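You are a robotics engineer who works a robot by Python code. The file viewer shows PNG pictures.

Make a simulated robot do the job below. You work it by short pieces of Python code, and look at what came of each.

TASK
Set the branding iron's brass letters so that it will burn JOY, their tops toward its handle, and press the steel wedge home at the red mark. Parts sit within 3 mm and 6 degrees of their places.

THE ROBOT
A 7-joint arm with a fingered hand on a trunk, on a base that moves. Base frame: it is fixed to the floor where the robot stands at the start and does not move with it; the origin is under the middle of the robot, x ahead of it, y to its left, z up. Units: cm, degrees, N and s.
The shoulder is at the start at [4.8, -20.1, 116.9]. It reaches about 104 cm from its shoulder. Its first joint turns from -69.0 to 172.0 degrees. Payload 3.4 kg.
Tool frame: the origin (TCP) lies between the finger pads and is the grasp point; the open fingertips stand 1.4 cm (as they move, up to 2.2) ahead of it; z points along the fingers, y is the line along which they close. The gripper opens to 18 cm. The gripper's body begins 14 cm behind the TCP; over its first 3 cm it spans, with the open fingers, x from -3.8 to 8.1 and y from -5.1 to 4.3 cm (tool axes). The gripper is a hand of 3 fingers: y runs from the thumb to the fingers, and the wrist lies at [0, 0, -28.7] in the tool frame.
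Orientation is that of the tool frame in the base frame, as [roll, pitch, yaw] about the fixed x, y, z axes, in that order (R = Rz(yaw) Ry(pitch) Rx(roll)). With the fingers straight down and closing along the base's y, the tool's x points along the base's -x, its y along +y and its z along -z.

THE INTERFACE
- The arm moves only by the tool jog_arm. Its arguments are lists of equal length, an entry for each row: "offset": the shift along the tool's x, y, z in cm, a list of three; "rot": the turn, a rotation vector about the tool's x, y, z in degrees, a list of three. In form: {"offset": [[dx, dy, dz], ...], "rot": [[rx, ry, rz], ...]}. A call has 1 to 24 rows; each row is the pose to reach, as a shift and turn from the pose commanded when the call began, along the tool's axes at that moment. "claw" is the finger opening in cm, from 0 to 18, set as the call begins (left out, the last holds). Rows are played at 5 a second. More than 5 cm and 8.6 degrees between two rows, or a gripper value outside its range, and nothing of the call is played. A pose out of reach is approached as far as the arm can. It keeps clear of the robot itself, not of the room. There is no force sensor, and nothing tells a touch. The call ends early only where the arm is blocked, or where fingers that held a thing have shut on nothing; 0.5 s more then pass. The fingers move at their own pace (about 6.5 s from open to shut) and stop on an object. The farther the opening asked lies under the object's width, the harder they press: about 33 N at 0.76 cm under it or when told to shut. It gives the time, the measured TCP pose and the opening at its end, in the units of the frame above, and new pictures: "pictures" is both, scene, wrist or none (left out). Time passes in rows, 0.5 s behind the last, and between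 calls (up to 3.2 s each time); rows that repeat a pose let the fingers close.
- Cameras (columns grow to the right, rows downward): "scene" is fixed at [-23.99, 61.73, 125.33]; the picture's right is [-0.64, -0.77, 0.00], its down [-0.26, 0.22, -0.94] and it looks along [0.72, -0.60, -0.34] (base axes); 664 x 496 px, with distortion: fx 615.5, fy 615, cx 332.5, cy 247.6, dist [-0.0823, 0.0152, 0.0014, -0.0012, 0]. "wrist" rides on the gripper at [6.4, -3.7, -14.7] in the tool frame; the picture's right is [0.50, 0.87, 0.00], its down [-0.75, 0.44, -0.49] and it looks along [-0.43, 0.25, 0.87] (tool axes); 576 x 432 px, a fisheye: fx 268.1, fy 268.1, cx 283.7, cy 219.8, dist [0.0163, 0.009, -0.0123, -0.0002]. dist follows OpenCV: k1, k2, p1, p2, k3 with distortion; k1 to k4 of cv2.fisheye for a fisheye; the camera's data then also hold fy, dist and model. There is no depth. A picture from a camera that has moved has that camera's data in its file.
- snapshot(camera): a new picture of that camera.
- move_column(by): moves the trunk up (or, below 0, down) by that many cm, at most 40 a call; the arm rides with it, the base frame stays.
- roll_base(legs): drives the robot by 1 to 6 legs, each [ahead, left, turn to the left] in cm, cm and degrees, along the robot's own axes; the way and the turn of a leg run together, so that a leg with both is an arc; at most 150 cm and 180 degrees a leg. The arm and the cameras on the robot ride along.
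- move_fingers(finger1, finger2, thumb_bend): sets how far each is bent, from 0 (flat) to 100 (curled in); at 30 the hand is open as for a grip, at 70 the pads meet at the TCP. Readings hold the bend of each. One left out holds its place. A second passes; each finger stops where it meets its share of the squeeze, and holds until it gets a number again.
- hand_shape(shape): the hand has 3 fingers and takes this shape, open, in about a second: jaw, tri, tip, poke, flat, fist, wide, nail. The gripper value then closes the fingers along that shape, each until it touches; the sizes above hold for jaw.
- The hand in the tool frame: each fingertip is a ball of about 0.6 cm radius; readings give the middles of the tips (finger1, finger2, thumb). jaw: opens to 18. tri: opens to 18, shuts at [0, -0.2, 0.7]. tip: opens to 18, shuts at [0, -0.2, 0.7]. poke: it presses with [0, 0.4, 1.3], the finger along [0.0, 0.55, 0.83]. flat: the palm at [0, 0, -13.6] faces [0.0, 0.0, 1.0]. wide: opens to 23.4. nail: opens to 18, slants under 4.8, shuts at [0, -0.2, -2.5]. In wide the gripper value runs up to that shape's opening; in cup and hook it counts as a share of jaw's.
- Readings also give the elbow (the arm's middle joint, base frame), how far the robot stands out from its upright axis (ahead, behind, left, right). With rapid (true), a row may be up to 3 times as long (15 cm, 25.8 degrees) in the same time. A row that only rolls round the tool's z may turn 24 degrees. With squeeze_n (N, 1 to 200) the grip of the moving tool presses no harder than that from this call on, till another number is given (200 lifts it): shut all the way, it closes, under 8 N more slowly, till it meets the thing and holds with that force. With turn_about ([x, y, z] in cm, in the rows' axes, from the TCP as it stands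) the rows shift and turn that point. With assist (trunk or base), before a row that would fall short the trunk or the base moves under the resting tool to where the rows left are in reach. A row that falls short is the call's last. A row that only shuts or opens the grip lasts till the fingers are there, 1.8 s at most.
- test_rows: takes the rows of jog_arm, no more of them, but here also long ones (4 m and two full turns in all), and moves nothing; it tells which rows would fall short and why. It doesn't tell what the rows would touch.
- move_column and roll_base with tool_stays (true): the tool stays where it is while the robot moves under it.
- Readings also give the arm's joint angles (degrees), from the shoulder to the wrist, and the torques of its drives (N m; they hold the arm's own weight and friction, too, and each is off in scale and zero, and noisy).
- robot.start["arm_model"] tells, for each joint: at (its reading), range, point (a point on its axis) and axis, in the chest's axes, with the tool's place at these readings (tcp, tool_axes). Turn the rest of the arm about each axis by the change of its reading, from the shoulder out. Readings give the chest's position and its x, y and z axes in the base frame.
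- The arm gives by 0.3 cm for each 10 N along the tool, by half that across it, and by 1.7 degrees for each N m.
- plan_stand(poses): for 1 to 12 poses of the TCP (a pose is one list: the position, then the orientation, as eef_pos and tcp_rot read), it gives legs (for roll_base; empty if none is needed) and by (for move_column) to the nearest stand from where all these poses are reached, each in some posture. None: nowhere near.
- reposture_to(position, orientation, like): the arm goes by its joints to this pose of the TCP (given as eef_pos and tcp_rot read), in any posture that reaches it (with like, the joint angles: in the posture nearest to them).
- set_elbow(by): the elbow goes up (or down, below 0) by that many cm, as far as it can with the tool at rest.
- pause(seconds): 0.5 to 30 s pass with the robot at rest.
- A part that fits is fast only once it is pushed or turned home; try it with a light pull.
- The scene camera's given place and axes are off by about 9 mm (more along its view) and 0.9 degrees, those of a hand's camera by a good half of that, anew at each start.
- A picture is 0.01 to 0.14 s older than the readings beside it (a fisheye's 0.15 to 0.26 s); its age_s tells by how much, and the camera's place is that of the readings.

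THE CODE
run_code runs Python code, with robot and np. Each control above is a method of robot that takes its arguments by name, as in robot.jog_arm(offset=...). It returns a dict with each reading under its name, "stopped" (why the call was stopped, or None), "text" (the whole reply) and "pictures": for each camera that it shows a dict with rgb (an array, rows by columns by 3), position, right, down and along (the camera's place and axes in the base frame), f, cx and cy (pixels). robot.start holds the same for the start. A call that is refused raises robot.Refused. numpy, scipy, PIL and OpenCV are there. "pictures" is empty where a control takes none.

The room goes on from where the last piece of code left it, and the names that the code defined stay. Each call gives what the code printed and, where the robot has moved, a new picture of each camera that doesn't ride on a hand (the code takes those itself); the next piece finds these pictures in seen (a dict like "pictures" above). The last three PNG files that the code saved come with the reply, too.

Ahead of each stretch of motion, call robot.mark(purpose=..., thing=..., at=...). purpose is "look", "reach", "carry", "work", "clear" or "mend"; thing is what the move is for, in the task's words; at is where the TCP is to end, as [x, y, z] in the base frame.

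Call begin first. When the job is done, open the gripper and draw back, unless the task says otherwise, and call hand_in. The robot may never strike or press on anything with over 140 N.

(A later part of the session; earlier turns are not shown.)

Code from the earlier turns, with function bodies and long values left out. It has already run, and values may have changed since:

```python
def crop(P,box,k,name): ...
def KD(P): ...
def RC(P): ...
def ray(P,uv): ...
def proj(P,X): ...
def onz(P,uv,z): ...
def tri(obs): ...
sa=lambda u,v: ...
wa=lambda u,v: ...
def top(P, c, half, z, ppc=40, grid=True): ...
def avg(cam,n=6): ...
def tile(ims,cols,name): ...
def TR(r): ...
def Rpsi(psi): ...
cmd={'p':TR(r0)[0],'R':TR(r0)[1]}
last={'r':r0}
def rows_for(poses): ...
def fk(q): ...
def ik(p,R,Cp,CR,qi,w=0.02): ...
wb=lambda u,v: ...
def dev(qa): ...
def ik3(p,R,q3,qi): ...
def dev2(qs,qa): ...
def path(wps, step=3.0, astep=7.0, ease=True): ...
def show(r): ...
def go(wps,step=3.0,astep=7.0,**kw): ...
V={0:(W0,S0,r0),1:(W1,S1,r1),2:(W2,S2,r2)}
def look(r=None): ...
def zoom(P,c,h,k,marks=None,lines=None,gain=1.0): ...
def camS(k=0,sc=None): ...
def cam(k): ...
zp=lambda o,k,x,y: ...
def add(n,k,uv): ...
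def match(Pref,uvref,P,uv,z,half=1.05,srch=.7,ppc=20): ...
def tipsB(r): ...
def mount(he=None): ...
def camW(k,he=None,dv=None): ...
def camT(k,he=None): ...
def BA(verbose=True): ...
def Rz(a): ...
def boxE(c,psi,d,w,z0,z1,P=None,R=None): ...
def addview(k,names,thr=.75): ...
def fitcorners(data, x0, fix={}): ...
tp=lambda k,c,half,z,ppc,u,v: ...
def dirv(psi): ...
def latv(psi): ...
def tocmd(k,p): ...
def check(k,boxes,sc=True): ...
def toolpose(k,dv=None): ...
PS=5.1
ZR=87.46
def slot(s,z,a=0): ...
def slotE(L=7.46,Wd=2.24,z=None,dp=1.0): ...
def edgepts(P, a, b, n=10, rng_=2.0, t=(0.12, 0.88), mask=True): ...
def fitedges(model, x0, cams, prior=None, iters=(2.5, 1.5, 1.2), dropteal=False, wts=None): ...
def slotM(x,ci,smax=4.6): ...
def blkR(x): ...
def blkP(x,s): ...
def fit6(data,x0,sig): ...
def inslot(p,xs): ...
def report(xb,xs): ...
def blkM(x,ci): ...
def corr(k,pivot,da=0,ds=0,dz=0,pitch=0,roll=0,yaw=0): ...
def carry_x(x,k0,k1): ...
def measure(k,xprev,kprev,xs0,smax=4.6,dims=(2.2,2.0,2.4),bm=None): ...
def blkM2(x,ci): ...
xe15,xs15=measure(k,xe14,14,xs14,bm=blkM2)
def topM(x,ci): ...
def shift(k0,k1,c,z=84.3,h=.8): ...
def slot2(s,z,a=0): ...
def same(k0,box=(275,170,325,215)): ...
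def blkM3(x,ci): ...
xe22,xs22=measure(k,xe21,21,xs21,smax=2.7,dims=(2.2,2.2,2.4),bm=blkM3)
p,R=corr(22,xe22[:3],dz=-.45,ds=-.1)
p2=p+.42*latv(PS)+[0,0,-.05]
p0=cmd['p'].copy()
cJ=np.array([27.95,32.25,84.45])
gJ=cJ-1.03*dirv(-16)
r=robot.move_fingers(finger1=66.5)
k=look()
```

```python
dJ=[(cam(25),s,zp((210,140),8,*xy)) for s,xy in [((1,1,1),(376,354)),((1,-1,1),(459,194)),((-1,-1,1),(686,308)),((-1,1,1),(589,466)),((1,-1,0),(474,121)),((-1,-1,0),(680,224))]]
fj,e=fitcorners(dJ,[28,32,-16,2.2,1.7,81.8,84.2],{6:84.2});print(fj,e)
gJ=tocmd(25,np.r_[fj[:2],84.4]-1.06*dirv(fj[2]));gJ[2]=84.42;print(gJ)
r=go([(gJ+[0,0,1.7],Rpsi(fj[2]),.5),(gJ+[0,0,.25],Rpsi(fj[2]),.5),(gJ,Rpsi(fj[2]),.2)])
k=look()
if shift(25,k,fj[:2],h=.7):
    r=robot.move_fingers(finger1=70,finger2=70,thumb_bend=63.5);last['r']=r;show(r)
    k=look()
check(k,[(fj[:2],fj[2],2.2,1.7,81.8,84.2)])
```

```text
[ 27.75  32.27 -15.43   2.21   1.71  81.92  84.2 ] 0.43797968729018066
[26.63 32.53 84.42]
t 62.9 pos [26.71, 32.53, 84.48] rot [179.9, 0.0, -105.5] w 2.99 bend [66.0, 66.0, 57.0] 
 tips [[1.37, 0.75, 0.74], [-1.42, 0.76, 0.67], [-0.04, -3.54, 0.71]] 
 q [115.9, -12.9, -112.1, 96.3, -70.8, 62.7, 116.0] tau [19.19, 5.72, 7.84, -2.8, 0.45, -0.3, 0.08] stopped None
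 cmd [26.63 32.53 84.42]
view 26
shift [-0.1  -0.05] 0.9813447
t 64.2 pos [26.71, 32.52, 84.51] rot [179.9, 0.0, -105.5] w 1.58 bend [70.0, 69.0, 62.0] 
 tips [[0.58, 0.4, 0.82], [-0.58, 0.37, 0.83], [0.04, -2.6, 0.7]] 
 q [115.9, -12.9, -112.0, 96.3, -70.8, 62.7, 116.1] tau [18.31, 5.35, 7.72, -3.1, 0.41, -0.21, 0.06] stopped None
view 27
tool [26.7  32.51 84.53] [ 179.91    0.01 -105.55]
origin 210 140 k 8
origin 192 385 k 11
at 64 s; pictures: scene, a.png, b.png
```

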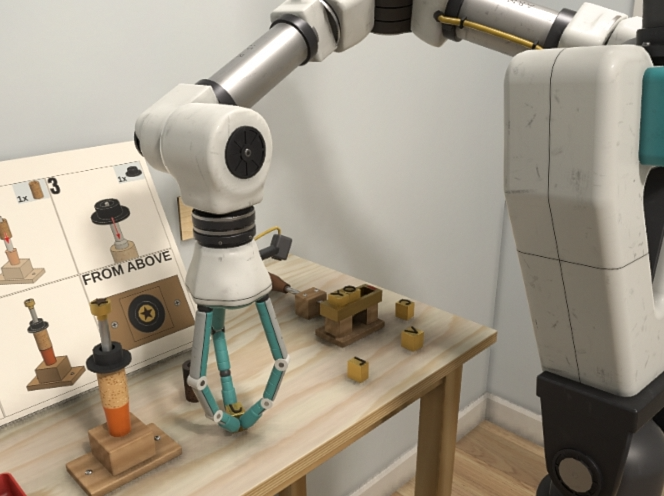

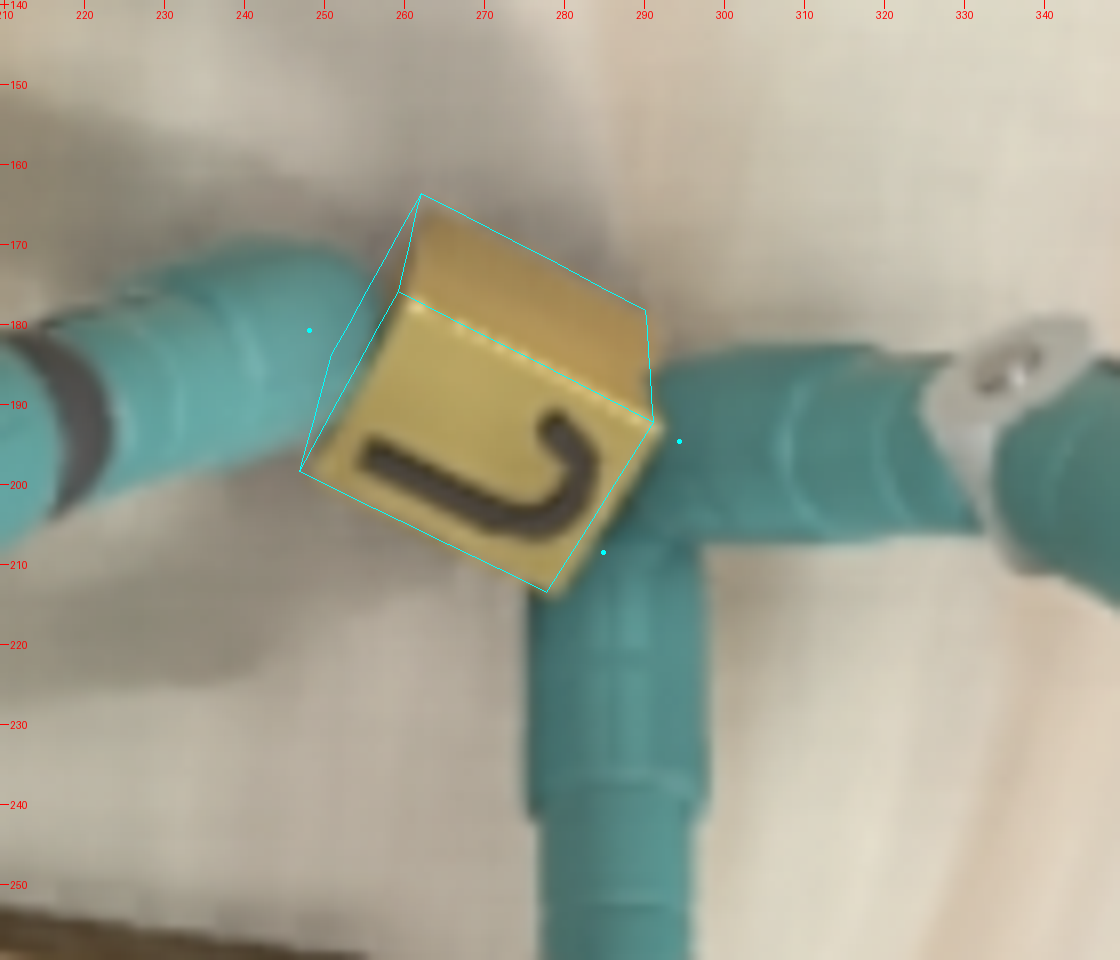

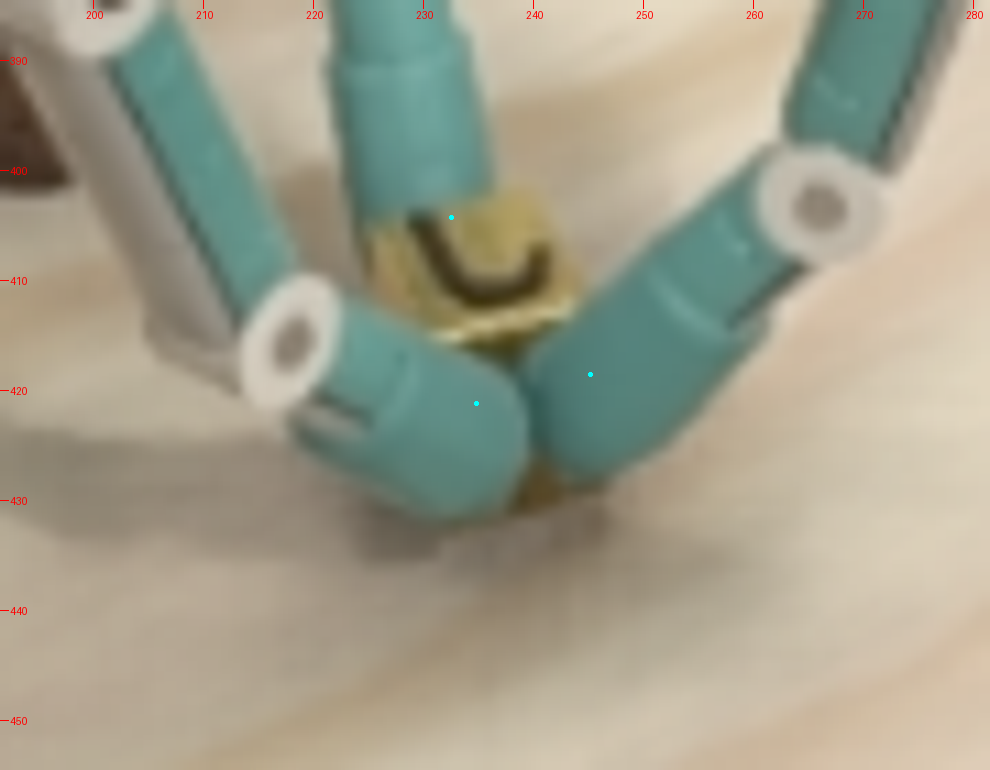

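```python
tJ=slot2(5.55,89.1)-1.1*dirv(PS)
robot.mark(purpose='carry',thing='brass letter J',at=tJ.tolist())
R0=cmd['R'].copy()
r=go([(gJ+[0,0,.8],R0,.4),(gJ+[0,-.1,2.4],R0,.8)])
if same(27,(250,175,295,215)):
    r=go([(gJ+[.6,-2,5.0],Rpsi(-14),1.7),(tJ+[-3,8,3.8],Rpsi(0),2.8),(tJ+[-.3,1,3.6],Rpsi(5),1.9),(tJ+[0,0,3.1],Rpsi(5),.6),(tJ+[0,0,1.7],Rpsi(5),.5),(tJ+[0,0,1.6],Rpsi(5),.1)])
    r=robot.pause(seconds=.5);last['r']=r
k=look()
x27=np.array([fj[0]-.08,fj[1],81.8,fj[2],0,0,2.2,1.7,2.4])
xe28,xs28=measure(k,x27,27,xs15,smax=1.0,dims=(2.2,1.7,2.4))
zoom(cam(k),(280,190),(45,50),11,gain=1.4).save('c.png')
```

```text
t 65.6 pos [26.64, 32.56, 86.84] rot [179.9, 0.1, -105.5] w 1.58 bend [70.0, 70.0, 62.0] 
 tips [[0.52, 0.3, 0.87], [-0.58, 0.37, 0.83], [-0.03, -2.68, 0.85]] 
 q [117.6, -11.8, -110.0, 96.8, -69.2, 64.5, 115.4] tau [19.29, 6.28, 8.49, -3.2, 0.67, -0.13, 0.0] stopped None
 cmd [26.63 32.43 86.82]
slip px [-1 -2] 0.88881266
t 69.5 pos [35.26, 5.75, 90.83] rot [179.8, -0.1, -85.3] w 1.58 bend [70.0, 70.0, 62.0] 
 tips [[0.52, 0.3, 0.87], [-0.58, 0.37, 0.83], [-0.03, -2.68, 0.85]] 
 q [120.5, 32.3, -113.9, 118.8, -75.7, 72.0, 74.9] tau [19.3, 0.25, 7.8, -2.93, 0.53, -0.31, 0.02] stopped None
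 cmd [35.03  5.83 90.7 ]
view 28
slot [-0.09 -0.06  5.06 87.46  2.25  3.36  0.88]
block [36.3   5.89 88.1   5.29  1.39  0.8   2.21  1.72  2.41]
bottom corners (across, along from Y end, over rim): [[1.23, 4.66, 0.63], [-0.98, 4.67, 0.68], [1.24, 6.37, 0.6], [-0.98, 6.38, 0.66]] centre [0.13 5.52 0.64] dyaw 0.23
origin 230 105 k 9
origin 305 255 k 11
origin 235 140 k 11
at 70 s; pictures: scene, a.png, b.png, c.png
```

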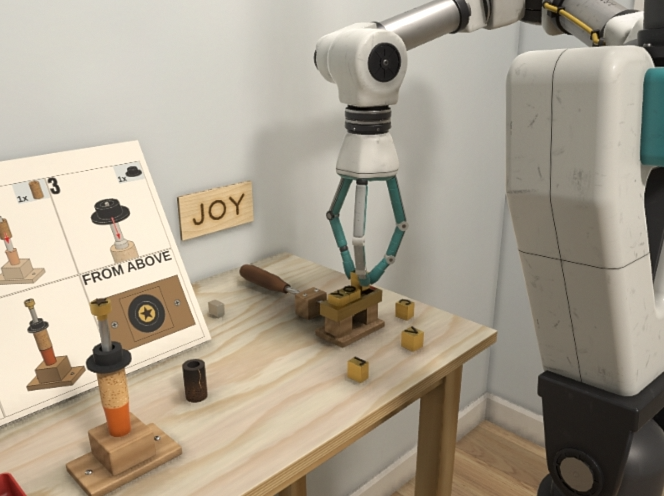

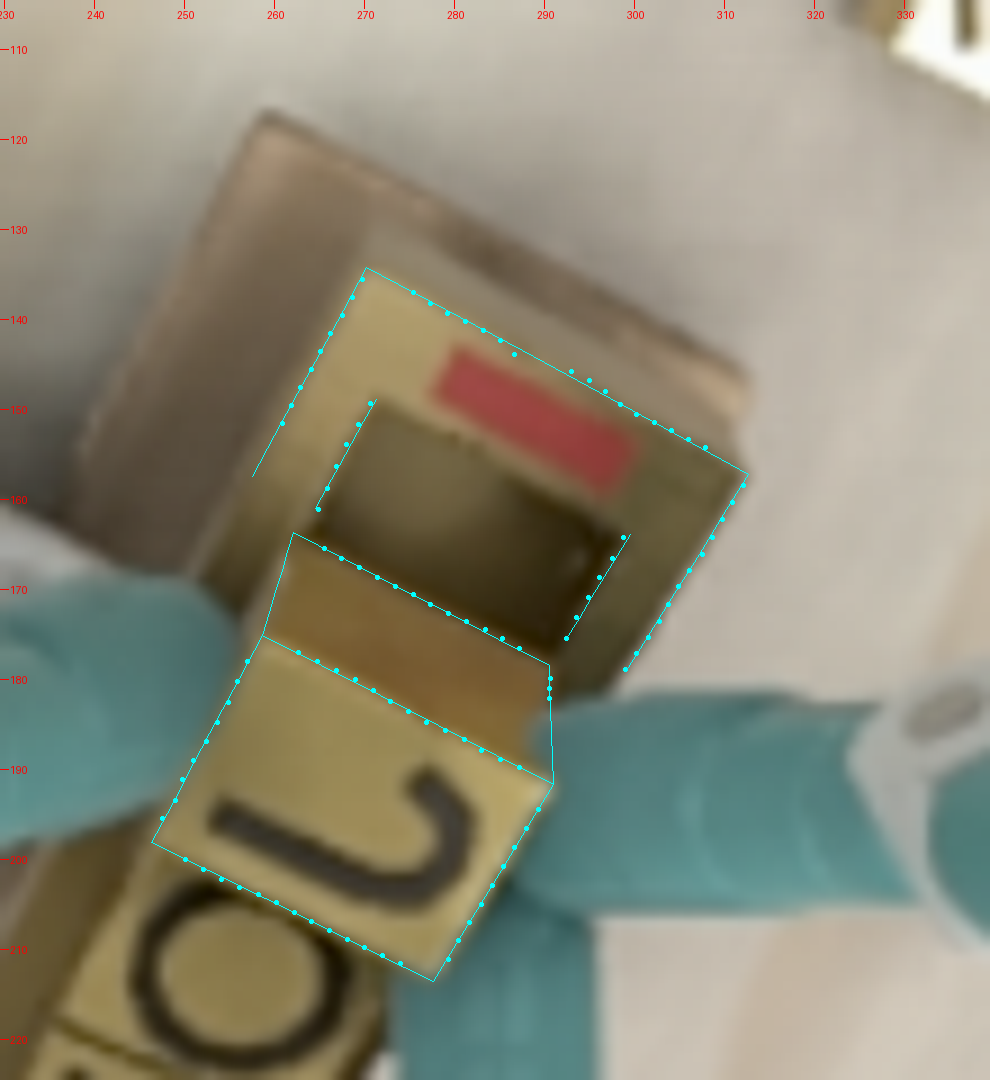

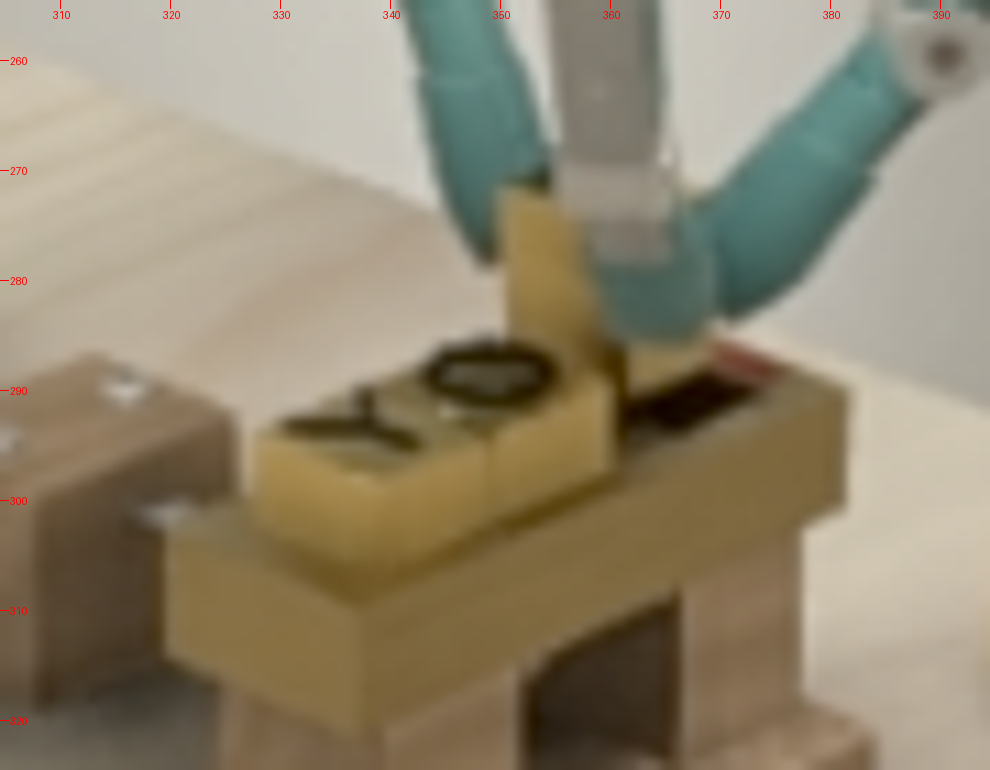

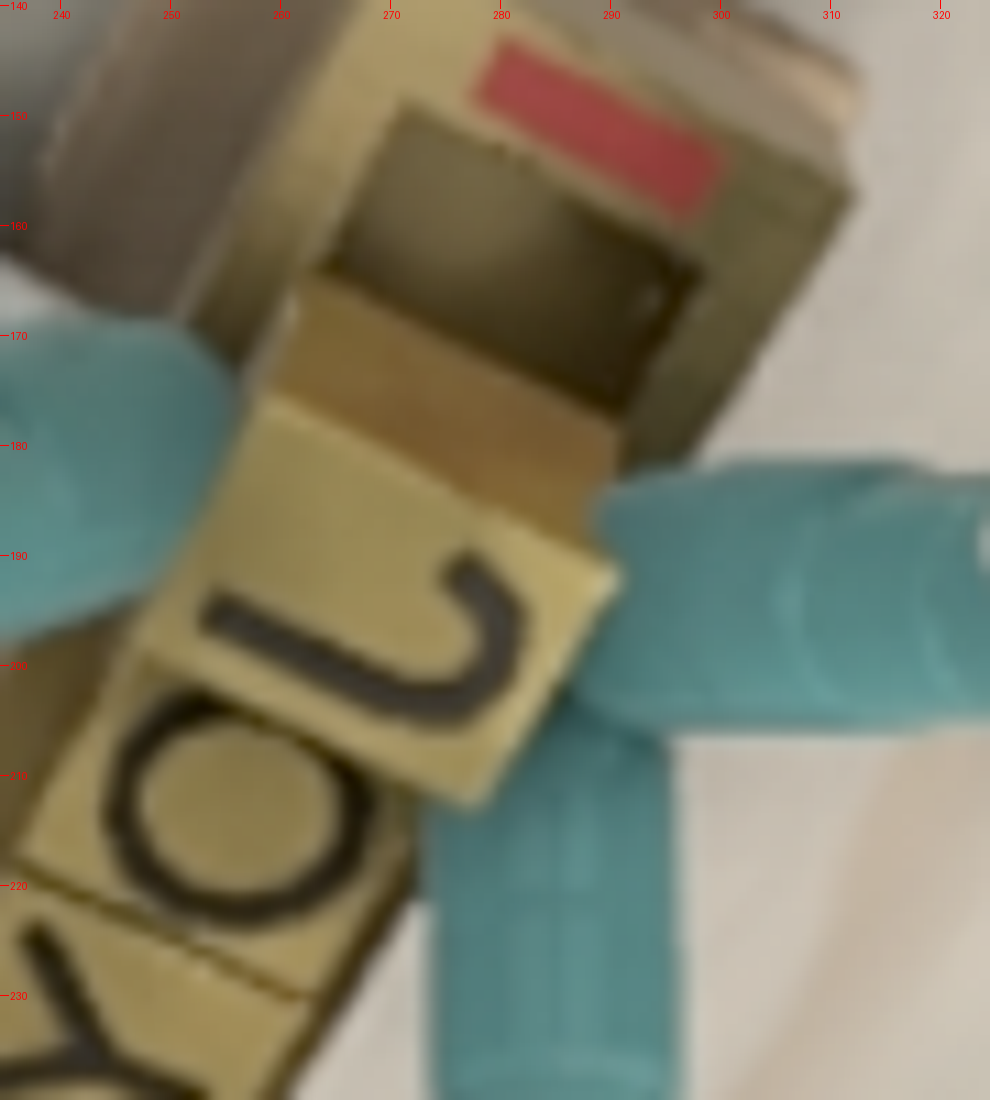

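```python
p,R=corr(28,xe28[:3],da=-.14,dz=-.55,pitch=-.8,roll=-.6)
r=go([(p,R,.2)]);r=robot.pause(seconds=.5);last['r']=r
k=look();xe29,xs29=measure(k,xe28,28,xs28,smax=1.0,dims=(2.2,1.7,2.4))
```

```text
t 71.0 pos [34.98, 5.73, 90.03] rot [-179.4, -0.3, -84.8] w 1.58 bend [70.0, 70.0, 62.0] 
 tips [[0.52, 0.3, 0.87], [-0.58, 0.37, 0.83], [-0.03, -2.68, 0.85]] 
 q [120.2, 31.9, -114.3, 119.8, -77.4, 71.3, 76.1] tau [20.21, 0.36, 7.93, -2.38, 0.53, -0.31, 0.07] stopped None
 cmd [34.86  5.84 90.14]
view 29
slot [-0.13 -0.01  5.11 87.46  2.26  3.37  0.88]
block [36.08  5.88 87.41  5.94  0.66  0.64  2.21  1.72  2.4 ]
bottom corners (across, along from Y end, over rim): [[1.03, 4.58, -0.06], [-1.17, 4.61, -0.03], [1.06, 6.3, -0.08], [-1.15, 6.33, -0.05]] centre [-0.06  5.45 -0.05] dyaw 0.83
origin 230 105 k 9
origin 305 255 k 11
at 71 s; pictures: scene, a.png, b.png
```

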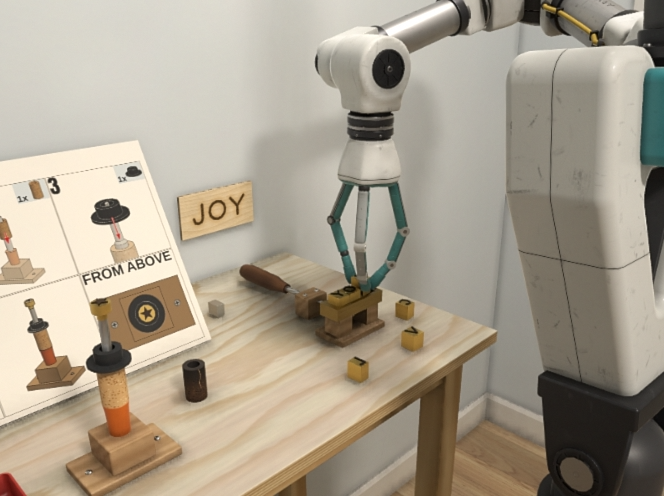

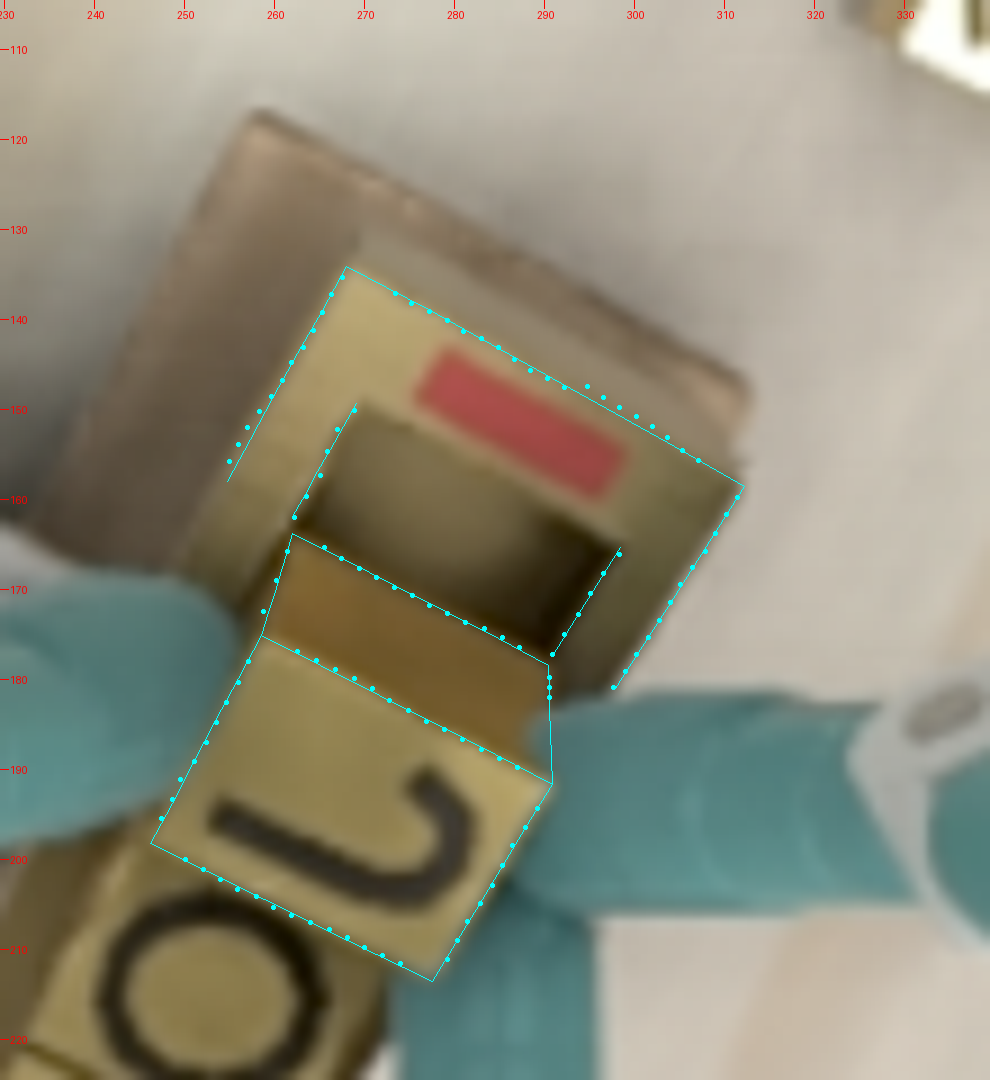

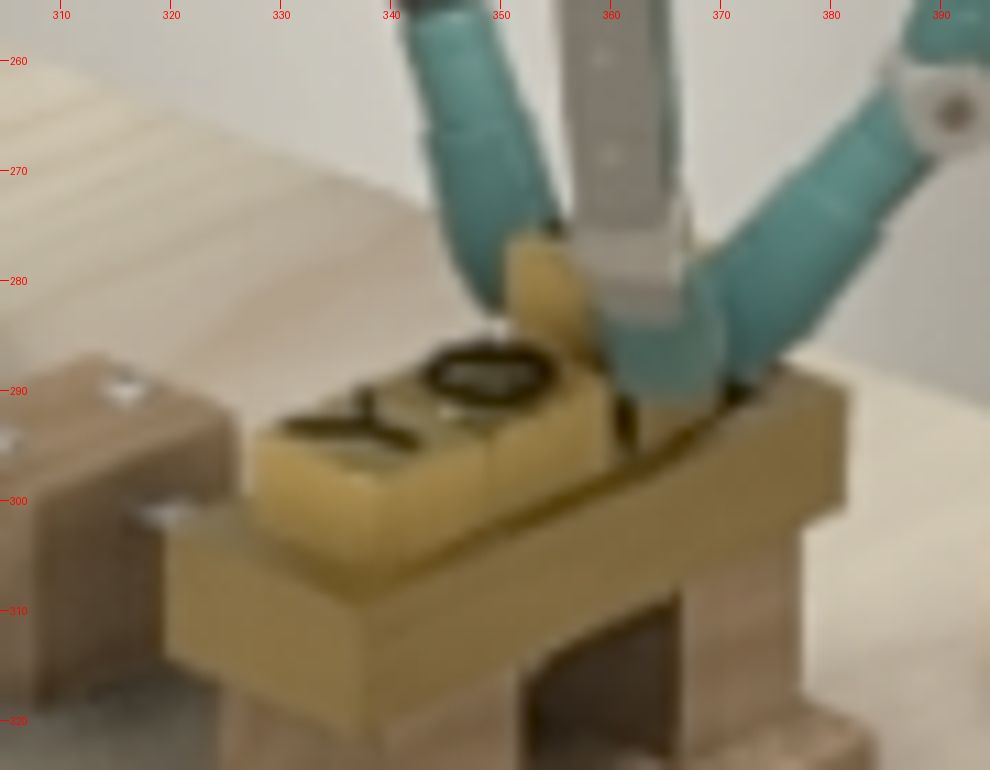

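```python
p,R=corr(29,xe29[:3],da=.02,dz=-.1,yaw=-.3)
r=go([(p,R,.11),(p+[0,0,-.4],R,.13)])
k=look();xe30,xs30=measure(k,xe29,29,xs29,smax=1.0,dims=(2.2,1.7,2.4))
```

```text
t 73.2 pos [34.93, 5.81, 89.81] rot [-178.9, -0.5, -85.4] w 1.58 bend [70.0, 70.0, 62.0] 
 tips [[0.52, 0.3, 0.87], [-0.64, 0.32, 0.82], [-0.03, -2.68, 0.85]] 
 q [120.0, 31.4, -114.5, 120.0, -78.2, 70.9, 77.5] tau [19.25, -0.59, 7.88, -1.55, 0.8, -0.27, 0.07] stopped None
 cmd [34.87  5.85 89.64]
view 30
slot [-0.15 -0.04  4.95 87.46  2.28  3.39  0.88]
block [36.1   5.96 87.14  4.73 -0.26  0.55  2.21  1.71  2.41]
bottom corners (across, along from Y end, over rim): [[1.09, 4.56, -0.31], [-1.12, 4.55, -0.32], [1.09, 6.27, -0.32], [-1.12, 6.26, -0.33]] centre [-0.02  5.41 -0.32] dyaw -0.23
origin 230 105 k 9
origin 305 255 k 11
at 73 s; pictures: scene, a.png, b.png
```

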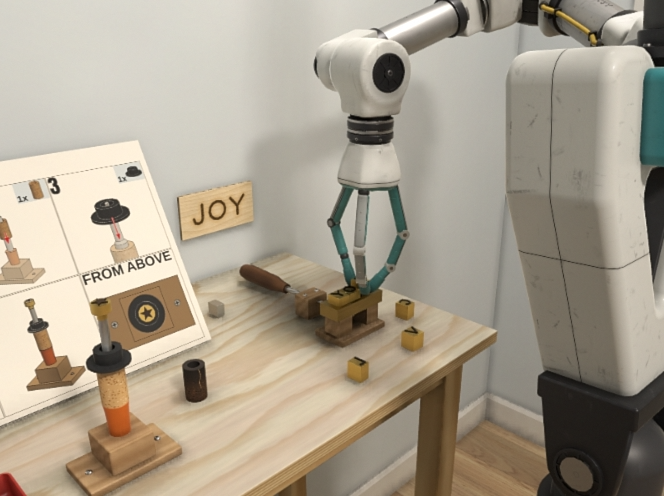

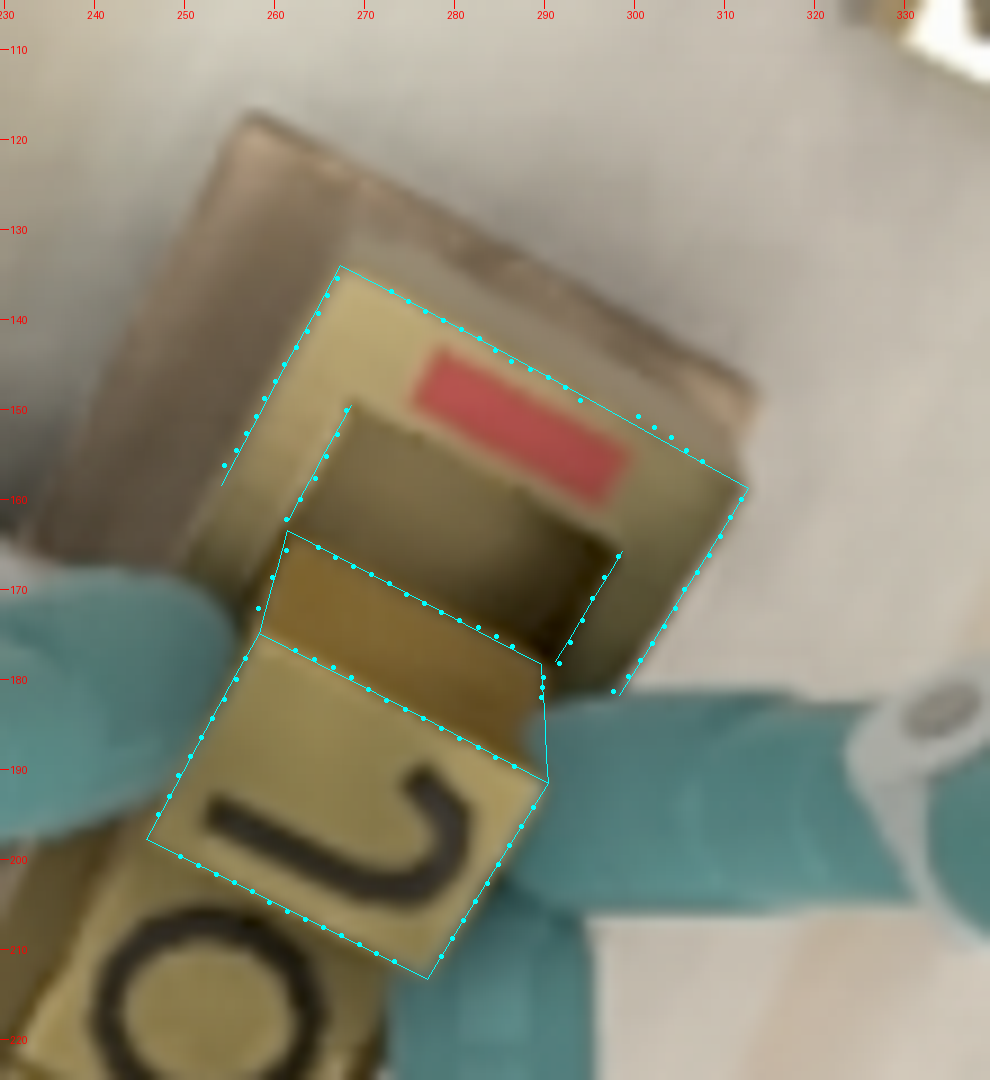

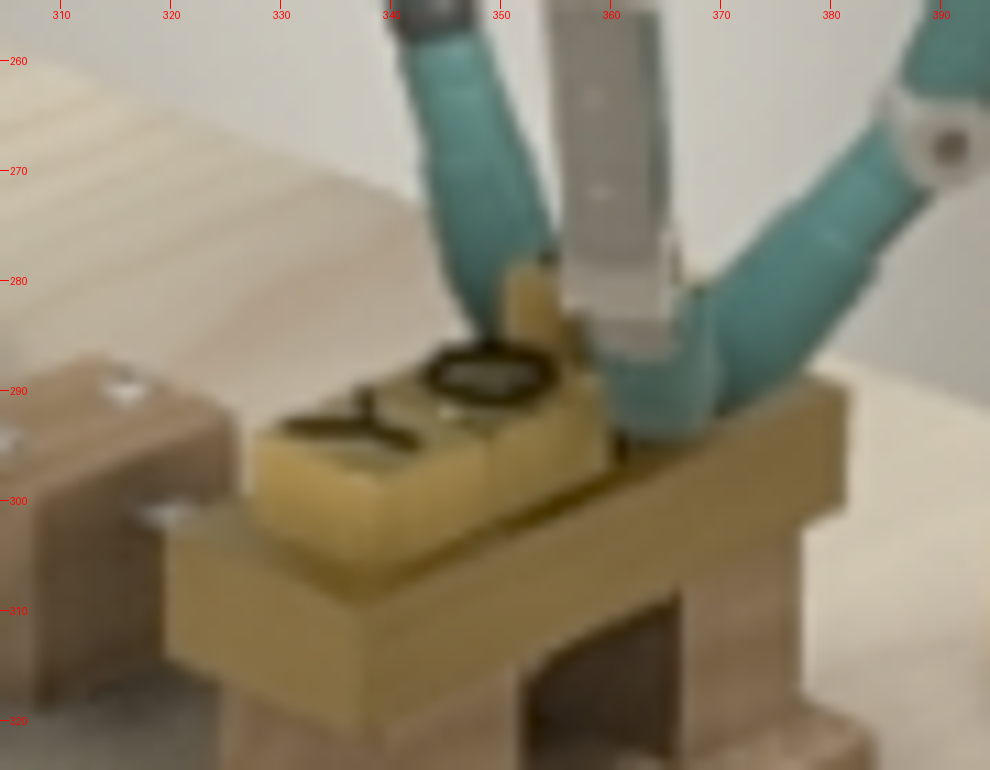

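```python
def force(r,tau0):
    q=np.array(r['joint angles']);CR=np.array(r['chest axes']).T;a0=fk(q)[0];J=np.array([CR@(fk(q+np.eye(7)[i]*.01)[0]-a0)/np.radians(.01)/100 for i in range(7)])
    w=1/np.array([.45,.45,.25,.25,.07,.07,.05]);return np.linalg.lstsq(J*w[:,None],-(np.array(r['joint torques'])-tau0)*w,rcond=None)[0]
T=lambda *ks:np.mean([V[k][2]['joint torques'] for k in ks],0)
print('J now',force(V[30][2],T(28,29)),'Y on rim',force(V[13][2],T(10,11,12)),'Y end',force(V[15][2],T(10,11,12)),'O end',force(V[23][2],T(20,21)))
```

```text
J now [ 1.13 -0.35  1.53] Y on rim [-0.76 -0.28  7.84] Y end [ 0.04 -0.52  4.31] O end [ 0.6  -1.49  0.99]
at 73 s; pictures: none, as the robot has not moved
```

```python
p,R=corr(30,xe30[:3],da=.05,dz=-.38,ds=-.05)
p2=p+.45*latv(PS)+[0,0,-.04]
r=go([(p,R,.14),(p2,R,.15),(p2+[0,0,-.14],R,.1)])
k=look();xe31,xs31=measure(k,xe30,30,xs30,smax=1.3,dims=(2.2,1.7,2.4),bm=blkM2);print(force(r,T(28,29)))
```

```text
t 75.2 pos [34.83, 6.2, 89.05] rot [-178.9, -0.5, -85.4] w 1.58 bend [70.0, 70.0, 62.0] 
 tips [[0.52, 0.3, 0.87], [-0.64, 0.32, 0.82], [-0.03, -2.68, 0.85]] 
 q [119.3, 30.5, -114.6, 119.7, -78.8, 70.5, 78.3] tau [18.96, -0.6, 7.73, -1.5, 0.78, -0.53, 0.05] stopped None
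 cmd [34.88  6.35 89.08]
view 31
slot [-0.19  0.02  4.14 87.46  2.25  3.36  0.88]
block [35.99  6.33 86.45  4.88  0.08  0.55  2.2   1.7   2.4 ]
bottom corners (across, along from Y end, over rim): [[1.0, 4.1, -1.01], [-1.2, 4.13, -1.0], [1.02, 5.8, -1.02], [-1.18, 5.83, -1.02]] centre [-0.09  4.96 -1.01] dyaw 0.74
origin 230 105 k 9
origin 305 255 k 11
[ 1.13 -1.2   2.76]
at 75 s; pictures: scene, a.png, b.png
```

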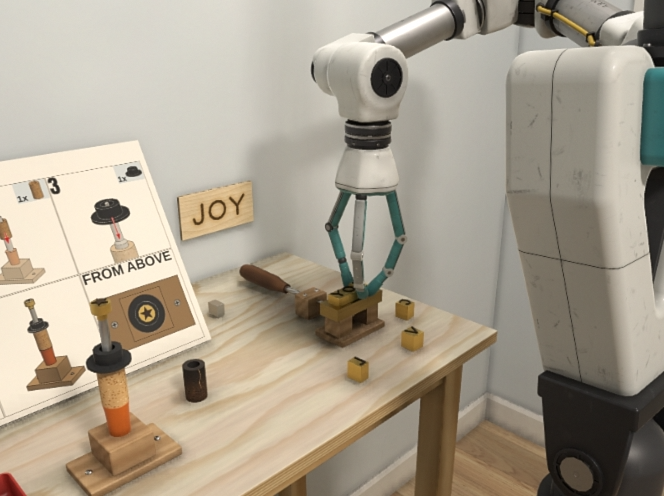

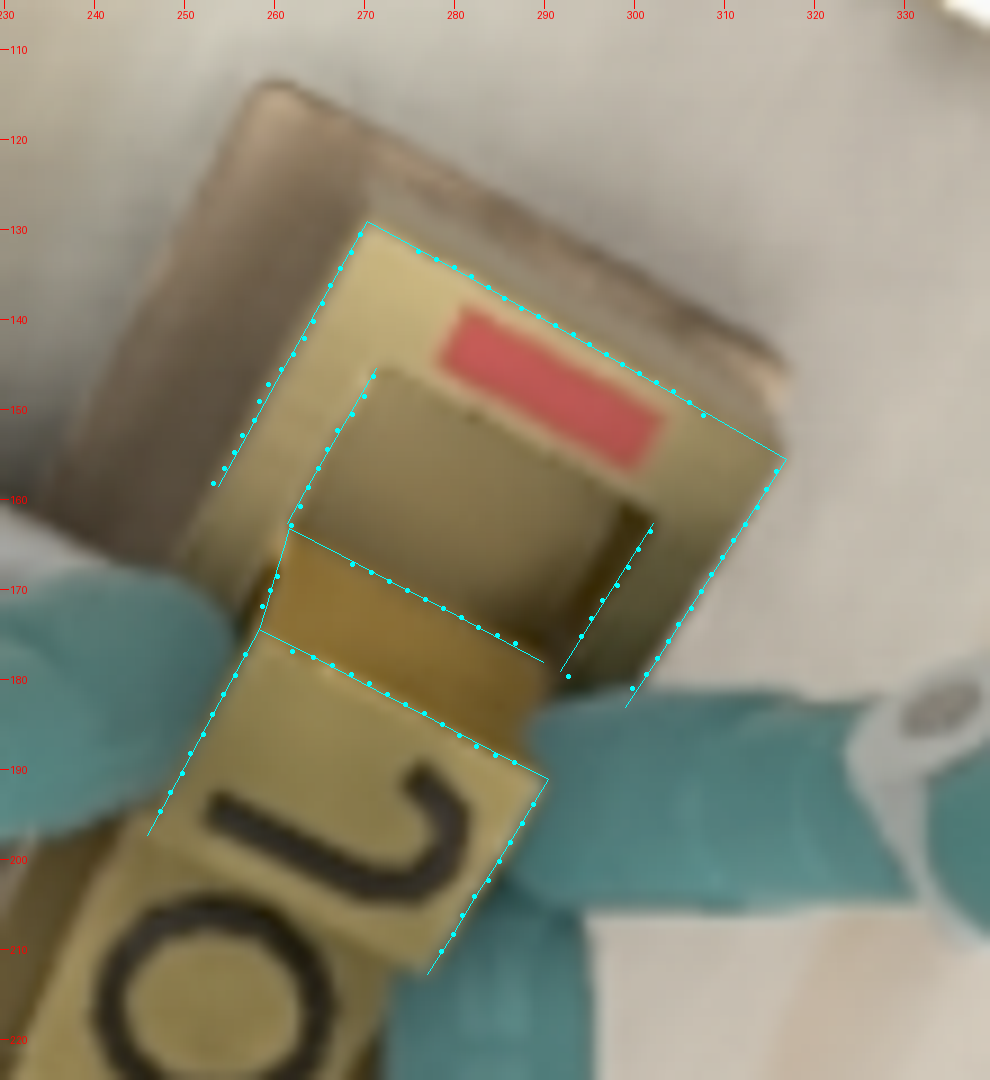

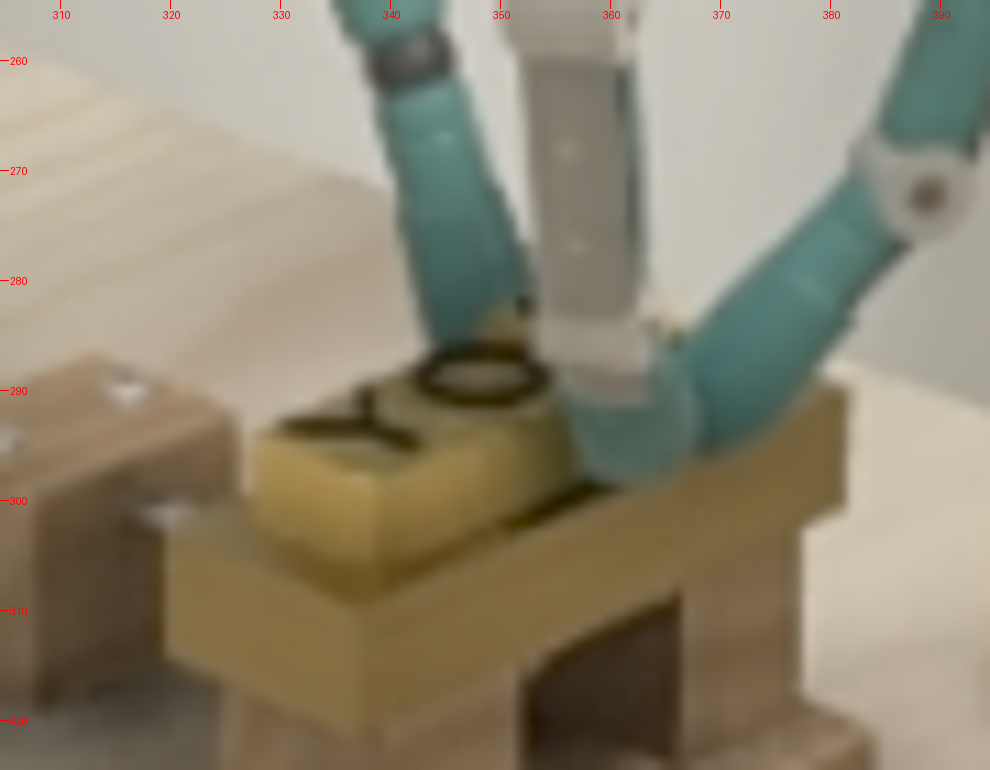

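```python
robot.mark(purpose='clear',thing='brass letter J',at=(cmd['p']+[0,0,2.8]).tolist())
r=robot.move_fingers(finger1=67,finger2=67,thumb_bend=58);show(r)
p0=cmd['p'].copy()
r=go([(p0+[-.08,-.08,1.0],cmd['R'],.5),(p0+[0,0,2.8],Rpsi(5),.8)])
k=look();zoom(cam(k),(270,190),(60,70),8,gain=1.3).save('a.png');zoom(camS(k),(350,290),(45,35),11,gain=1.4).save('b.png')
cW=np.array([53.5,19.8,83.0])
tile([zoom(cam(kk),proj(cam(kk),cW),20,14) for kk in (4,5,7,9)],2,'c.png')
```

```text
t 76.6 pos [34.79, 6.22, 89.03] rot [-178.8, -0.5, -85.4] w 2.84 bend [67.0, 67.0, 57.0] 
 tips [[1.07, 0.68, 0.7], [-1.1, 0.64, 0.71], [0.01, -3.63, 0.77]] 
 q [119.3, 30.5, -114.6, 119.7, -78.7, 70.5, 78.3] tau [19.44, 0.64, 7.59, -2.15, 0.53, -0.2, 0.04] stopped None
t 78.2 pos [34.93, 6.35, 91.71] rot [180.0, 0.0, -84.8] w 2.84 bend [67.0, 67.0, 57.0] 
 tips [[1.07, 0.68, 0.7], [-1.18, 0.64, 0.68], [0.01, -3.63, 0.77]] 
 q [120.9, 31.8, -112.4, 118.8, -74.8, 73.0, 75.2] tau [19.66, 0.25, 8.13, -3.02, 0.64, -0.15, 0.01] stopped None
 cmd [34.88  6.35 91.88]
view 32
origin 210 120 k 8
origin 305 255 k 11
origin 178 236 k 14
origin 203 287 k 14
origin 152 264 k 14
origin 136 270 k 14
at 78 s; pictures: scene, a.png, b.png, c.png
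```

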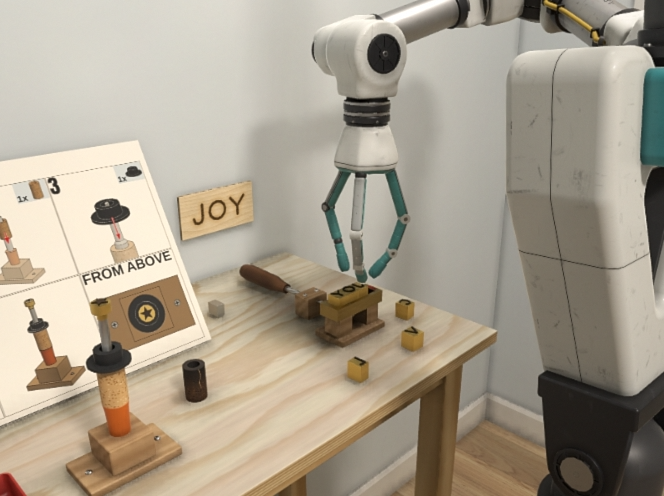

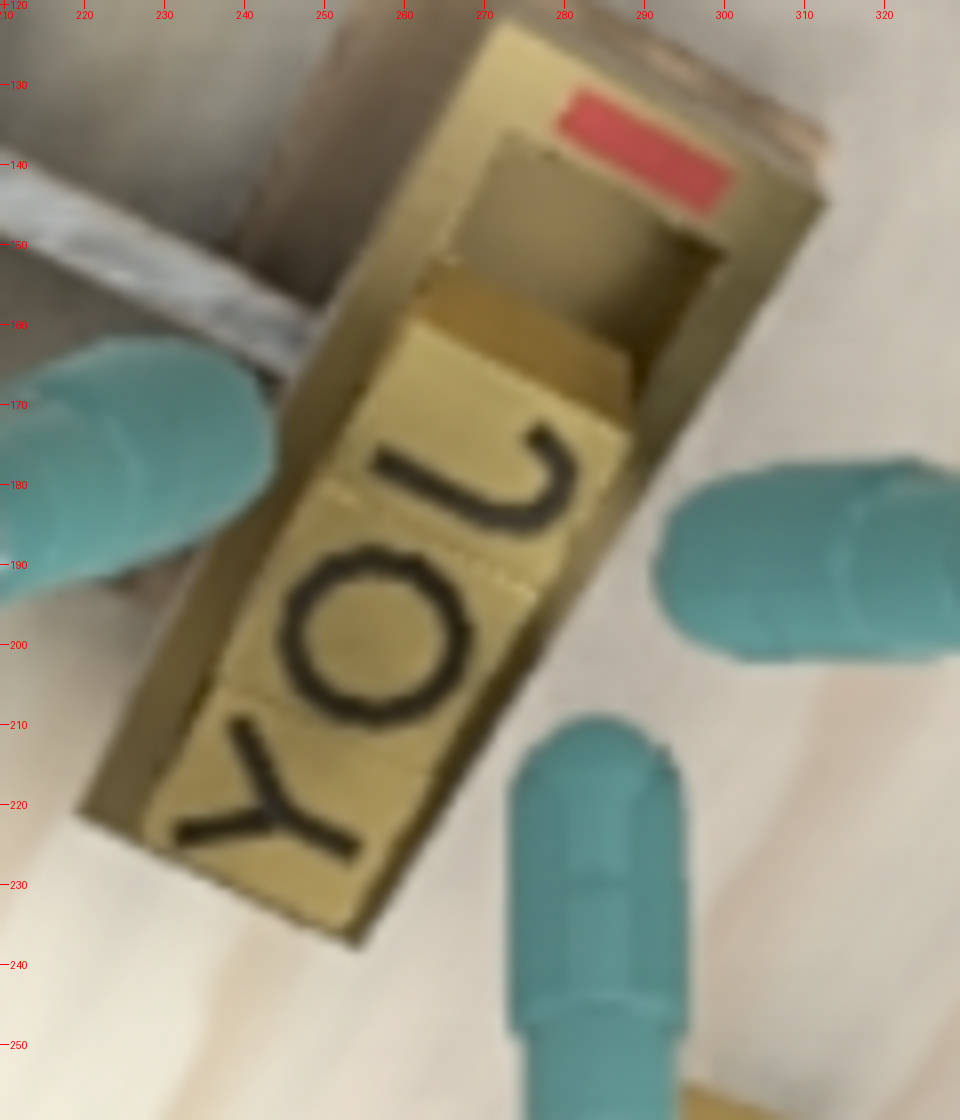

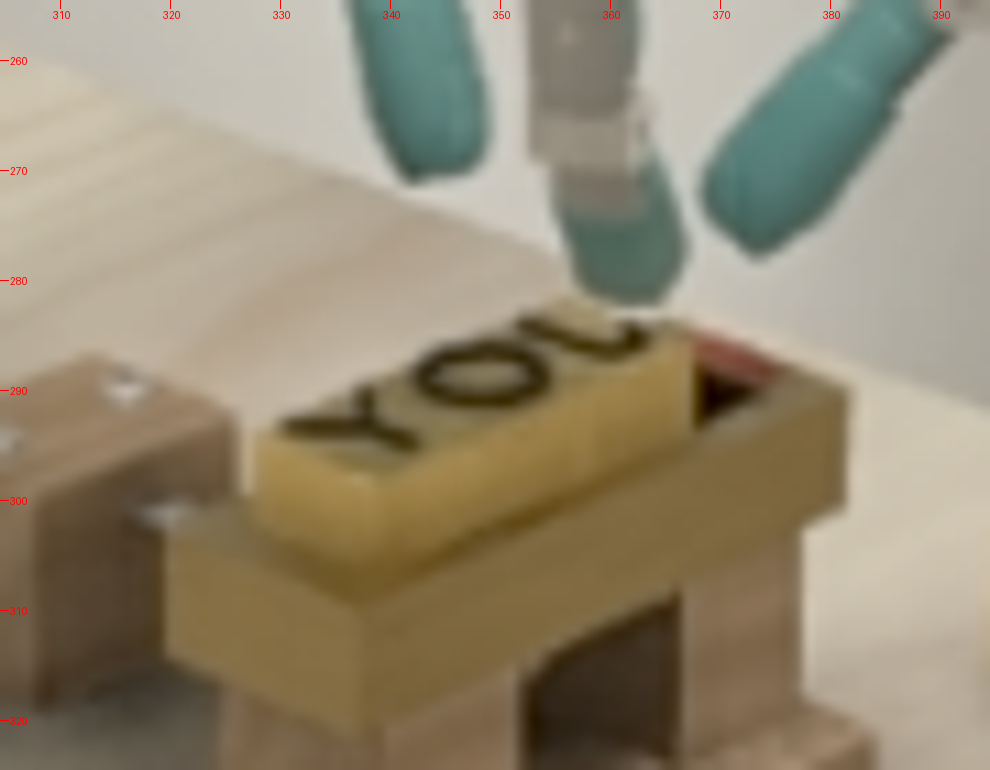

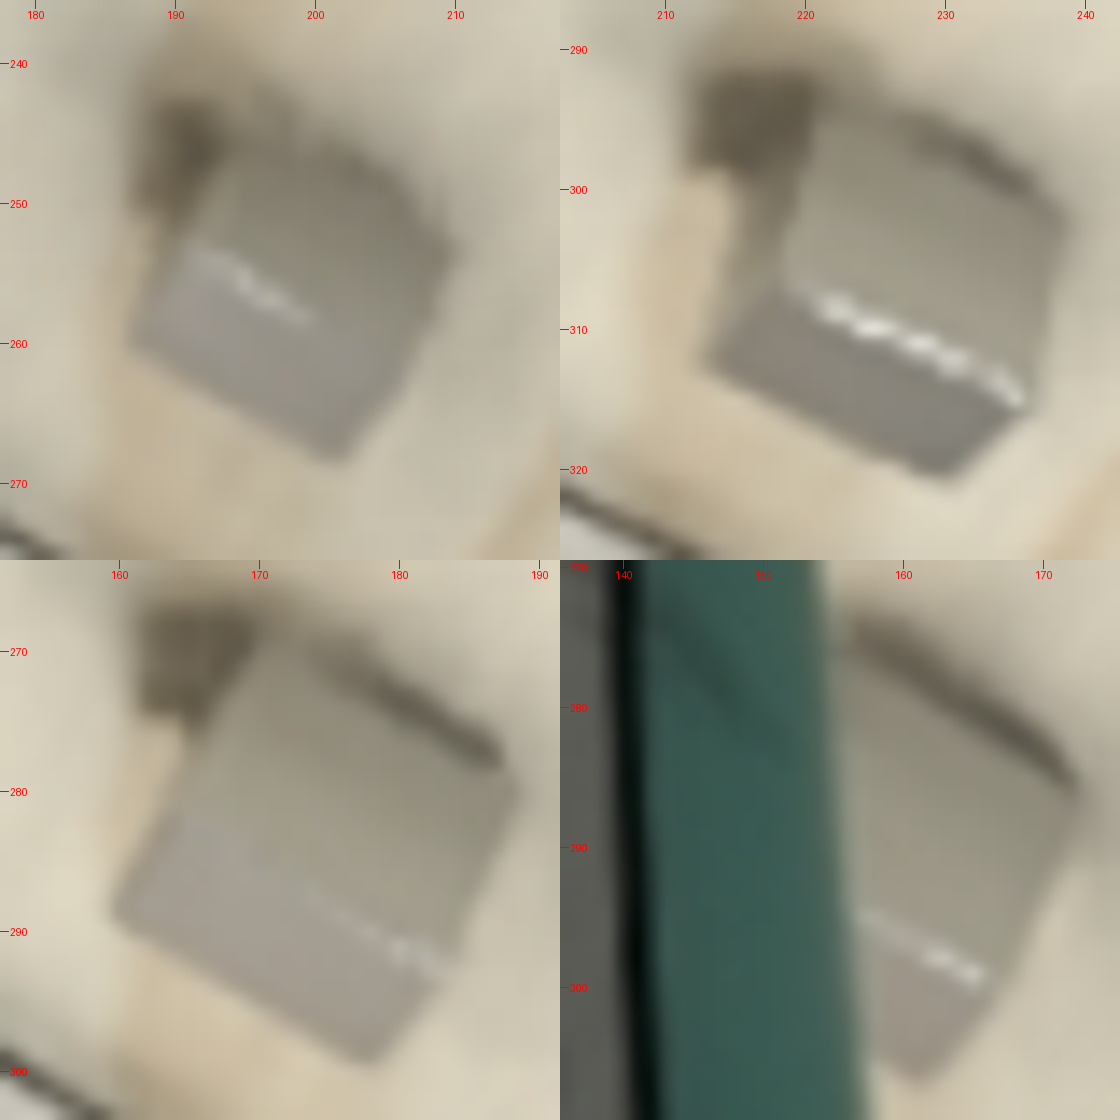

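```python
dW=[(cam(5),s,zp((203,287),14,xy[0]-560,xy[1])) for s,xy in [((1,1,1),(695,365)),((-1,1,1),(952,490)),((-1,-1,1),(1035,405)),((1,-1,1),(785,285))]]
dW+=[(cam(7),s,zp((152,264),14,xy[0],xy[1]-560)) for s,xy in [((1,1,1),(103,915)),((-1,1,1),(372,1073)),((-1,-1,1),(452,975)),((1,-1,1),(175,815))]]
dW+=[(cam('s'),s,zp((198,289),15,xy[0],xy[1]-600)) for s,xy in [((1,1,1),(148,797)),((1,-1,1),(258,757)),((-1,-1,1),(393,818)),((-1,1,1),(285,858))]]
fw,e=fitcorners(dW,[53.5,20,5,2.2,1.4,81.8,84],{5:81.8});print(fw,e)
print('side panel foot',onz(cam(7),wa(411,662),81.9),onz(cam(7),wa(287,587),81.8),onz(cam(7),wa(135,482),81.8))
PT=camT(7)
def onplane(uv,ang):
    d=ray(PT,uv);n=np.array([-np.sin(ang),np.cos(ang),0]);X_=PT['position']-d*(PT['position']@n)/(d@n);return np.hypot(*X_[:2]).round(2),X_[2].round(2)
print('f1 knuckles',onplane(wa(826,424),np.radians(30)),onplane(wa(700,375),np.radians(30)),'thumb',onplane(wa(232,420),np.radians(-90)))
Sx=camS(32);p,R=toolpose(32)
for nm,v,us in [('palm',168,(335,397)),('flange',110,(343,389)),('wrist',50,(311,404))]:
    c=proj(Sx,p);dist=(p+[0,0,20]-Sx['position'])@Sx['along'];print(nm,(us[1]-us[0])*dist/615/2)
top(cam(32),(36,7),(2.5,5.5),ZR,100).save('a.png');top(cam(32),(36,7),(2.5,5.5),ZR+1.2,100).save('b.png')
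zoom(Sx,(365,150),(90,140),4).save('c.png')
```

```text
[53.3  19.74  6.44  2.17  1.34 81.8  83.93] 1.1971704806959451
side panel foot [46.27 24.98 81.9 ] [54.86 25.45 81.8 ] [65.56 26.54 81.8 ]
f1 knuckles (np.float64(5.69), np.float64(-6.25)) (np.float64(3.96), np.float64(-1.89)) thumb (np.float64(7.06), np.float64(-7.16))
palm 3.9664703789716516
flange 2.942865119882193
wrist 5.9497055684574764
origin 275 10 k 4
at 78 s; pictures: a.png, b.png, c.png
```

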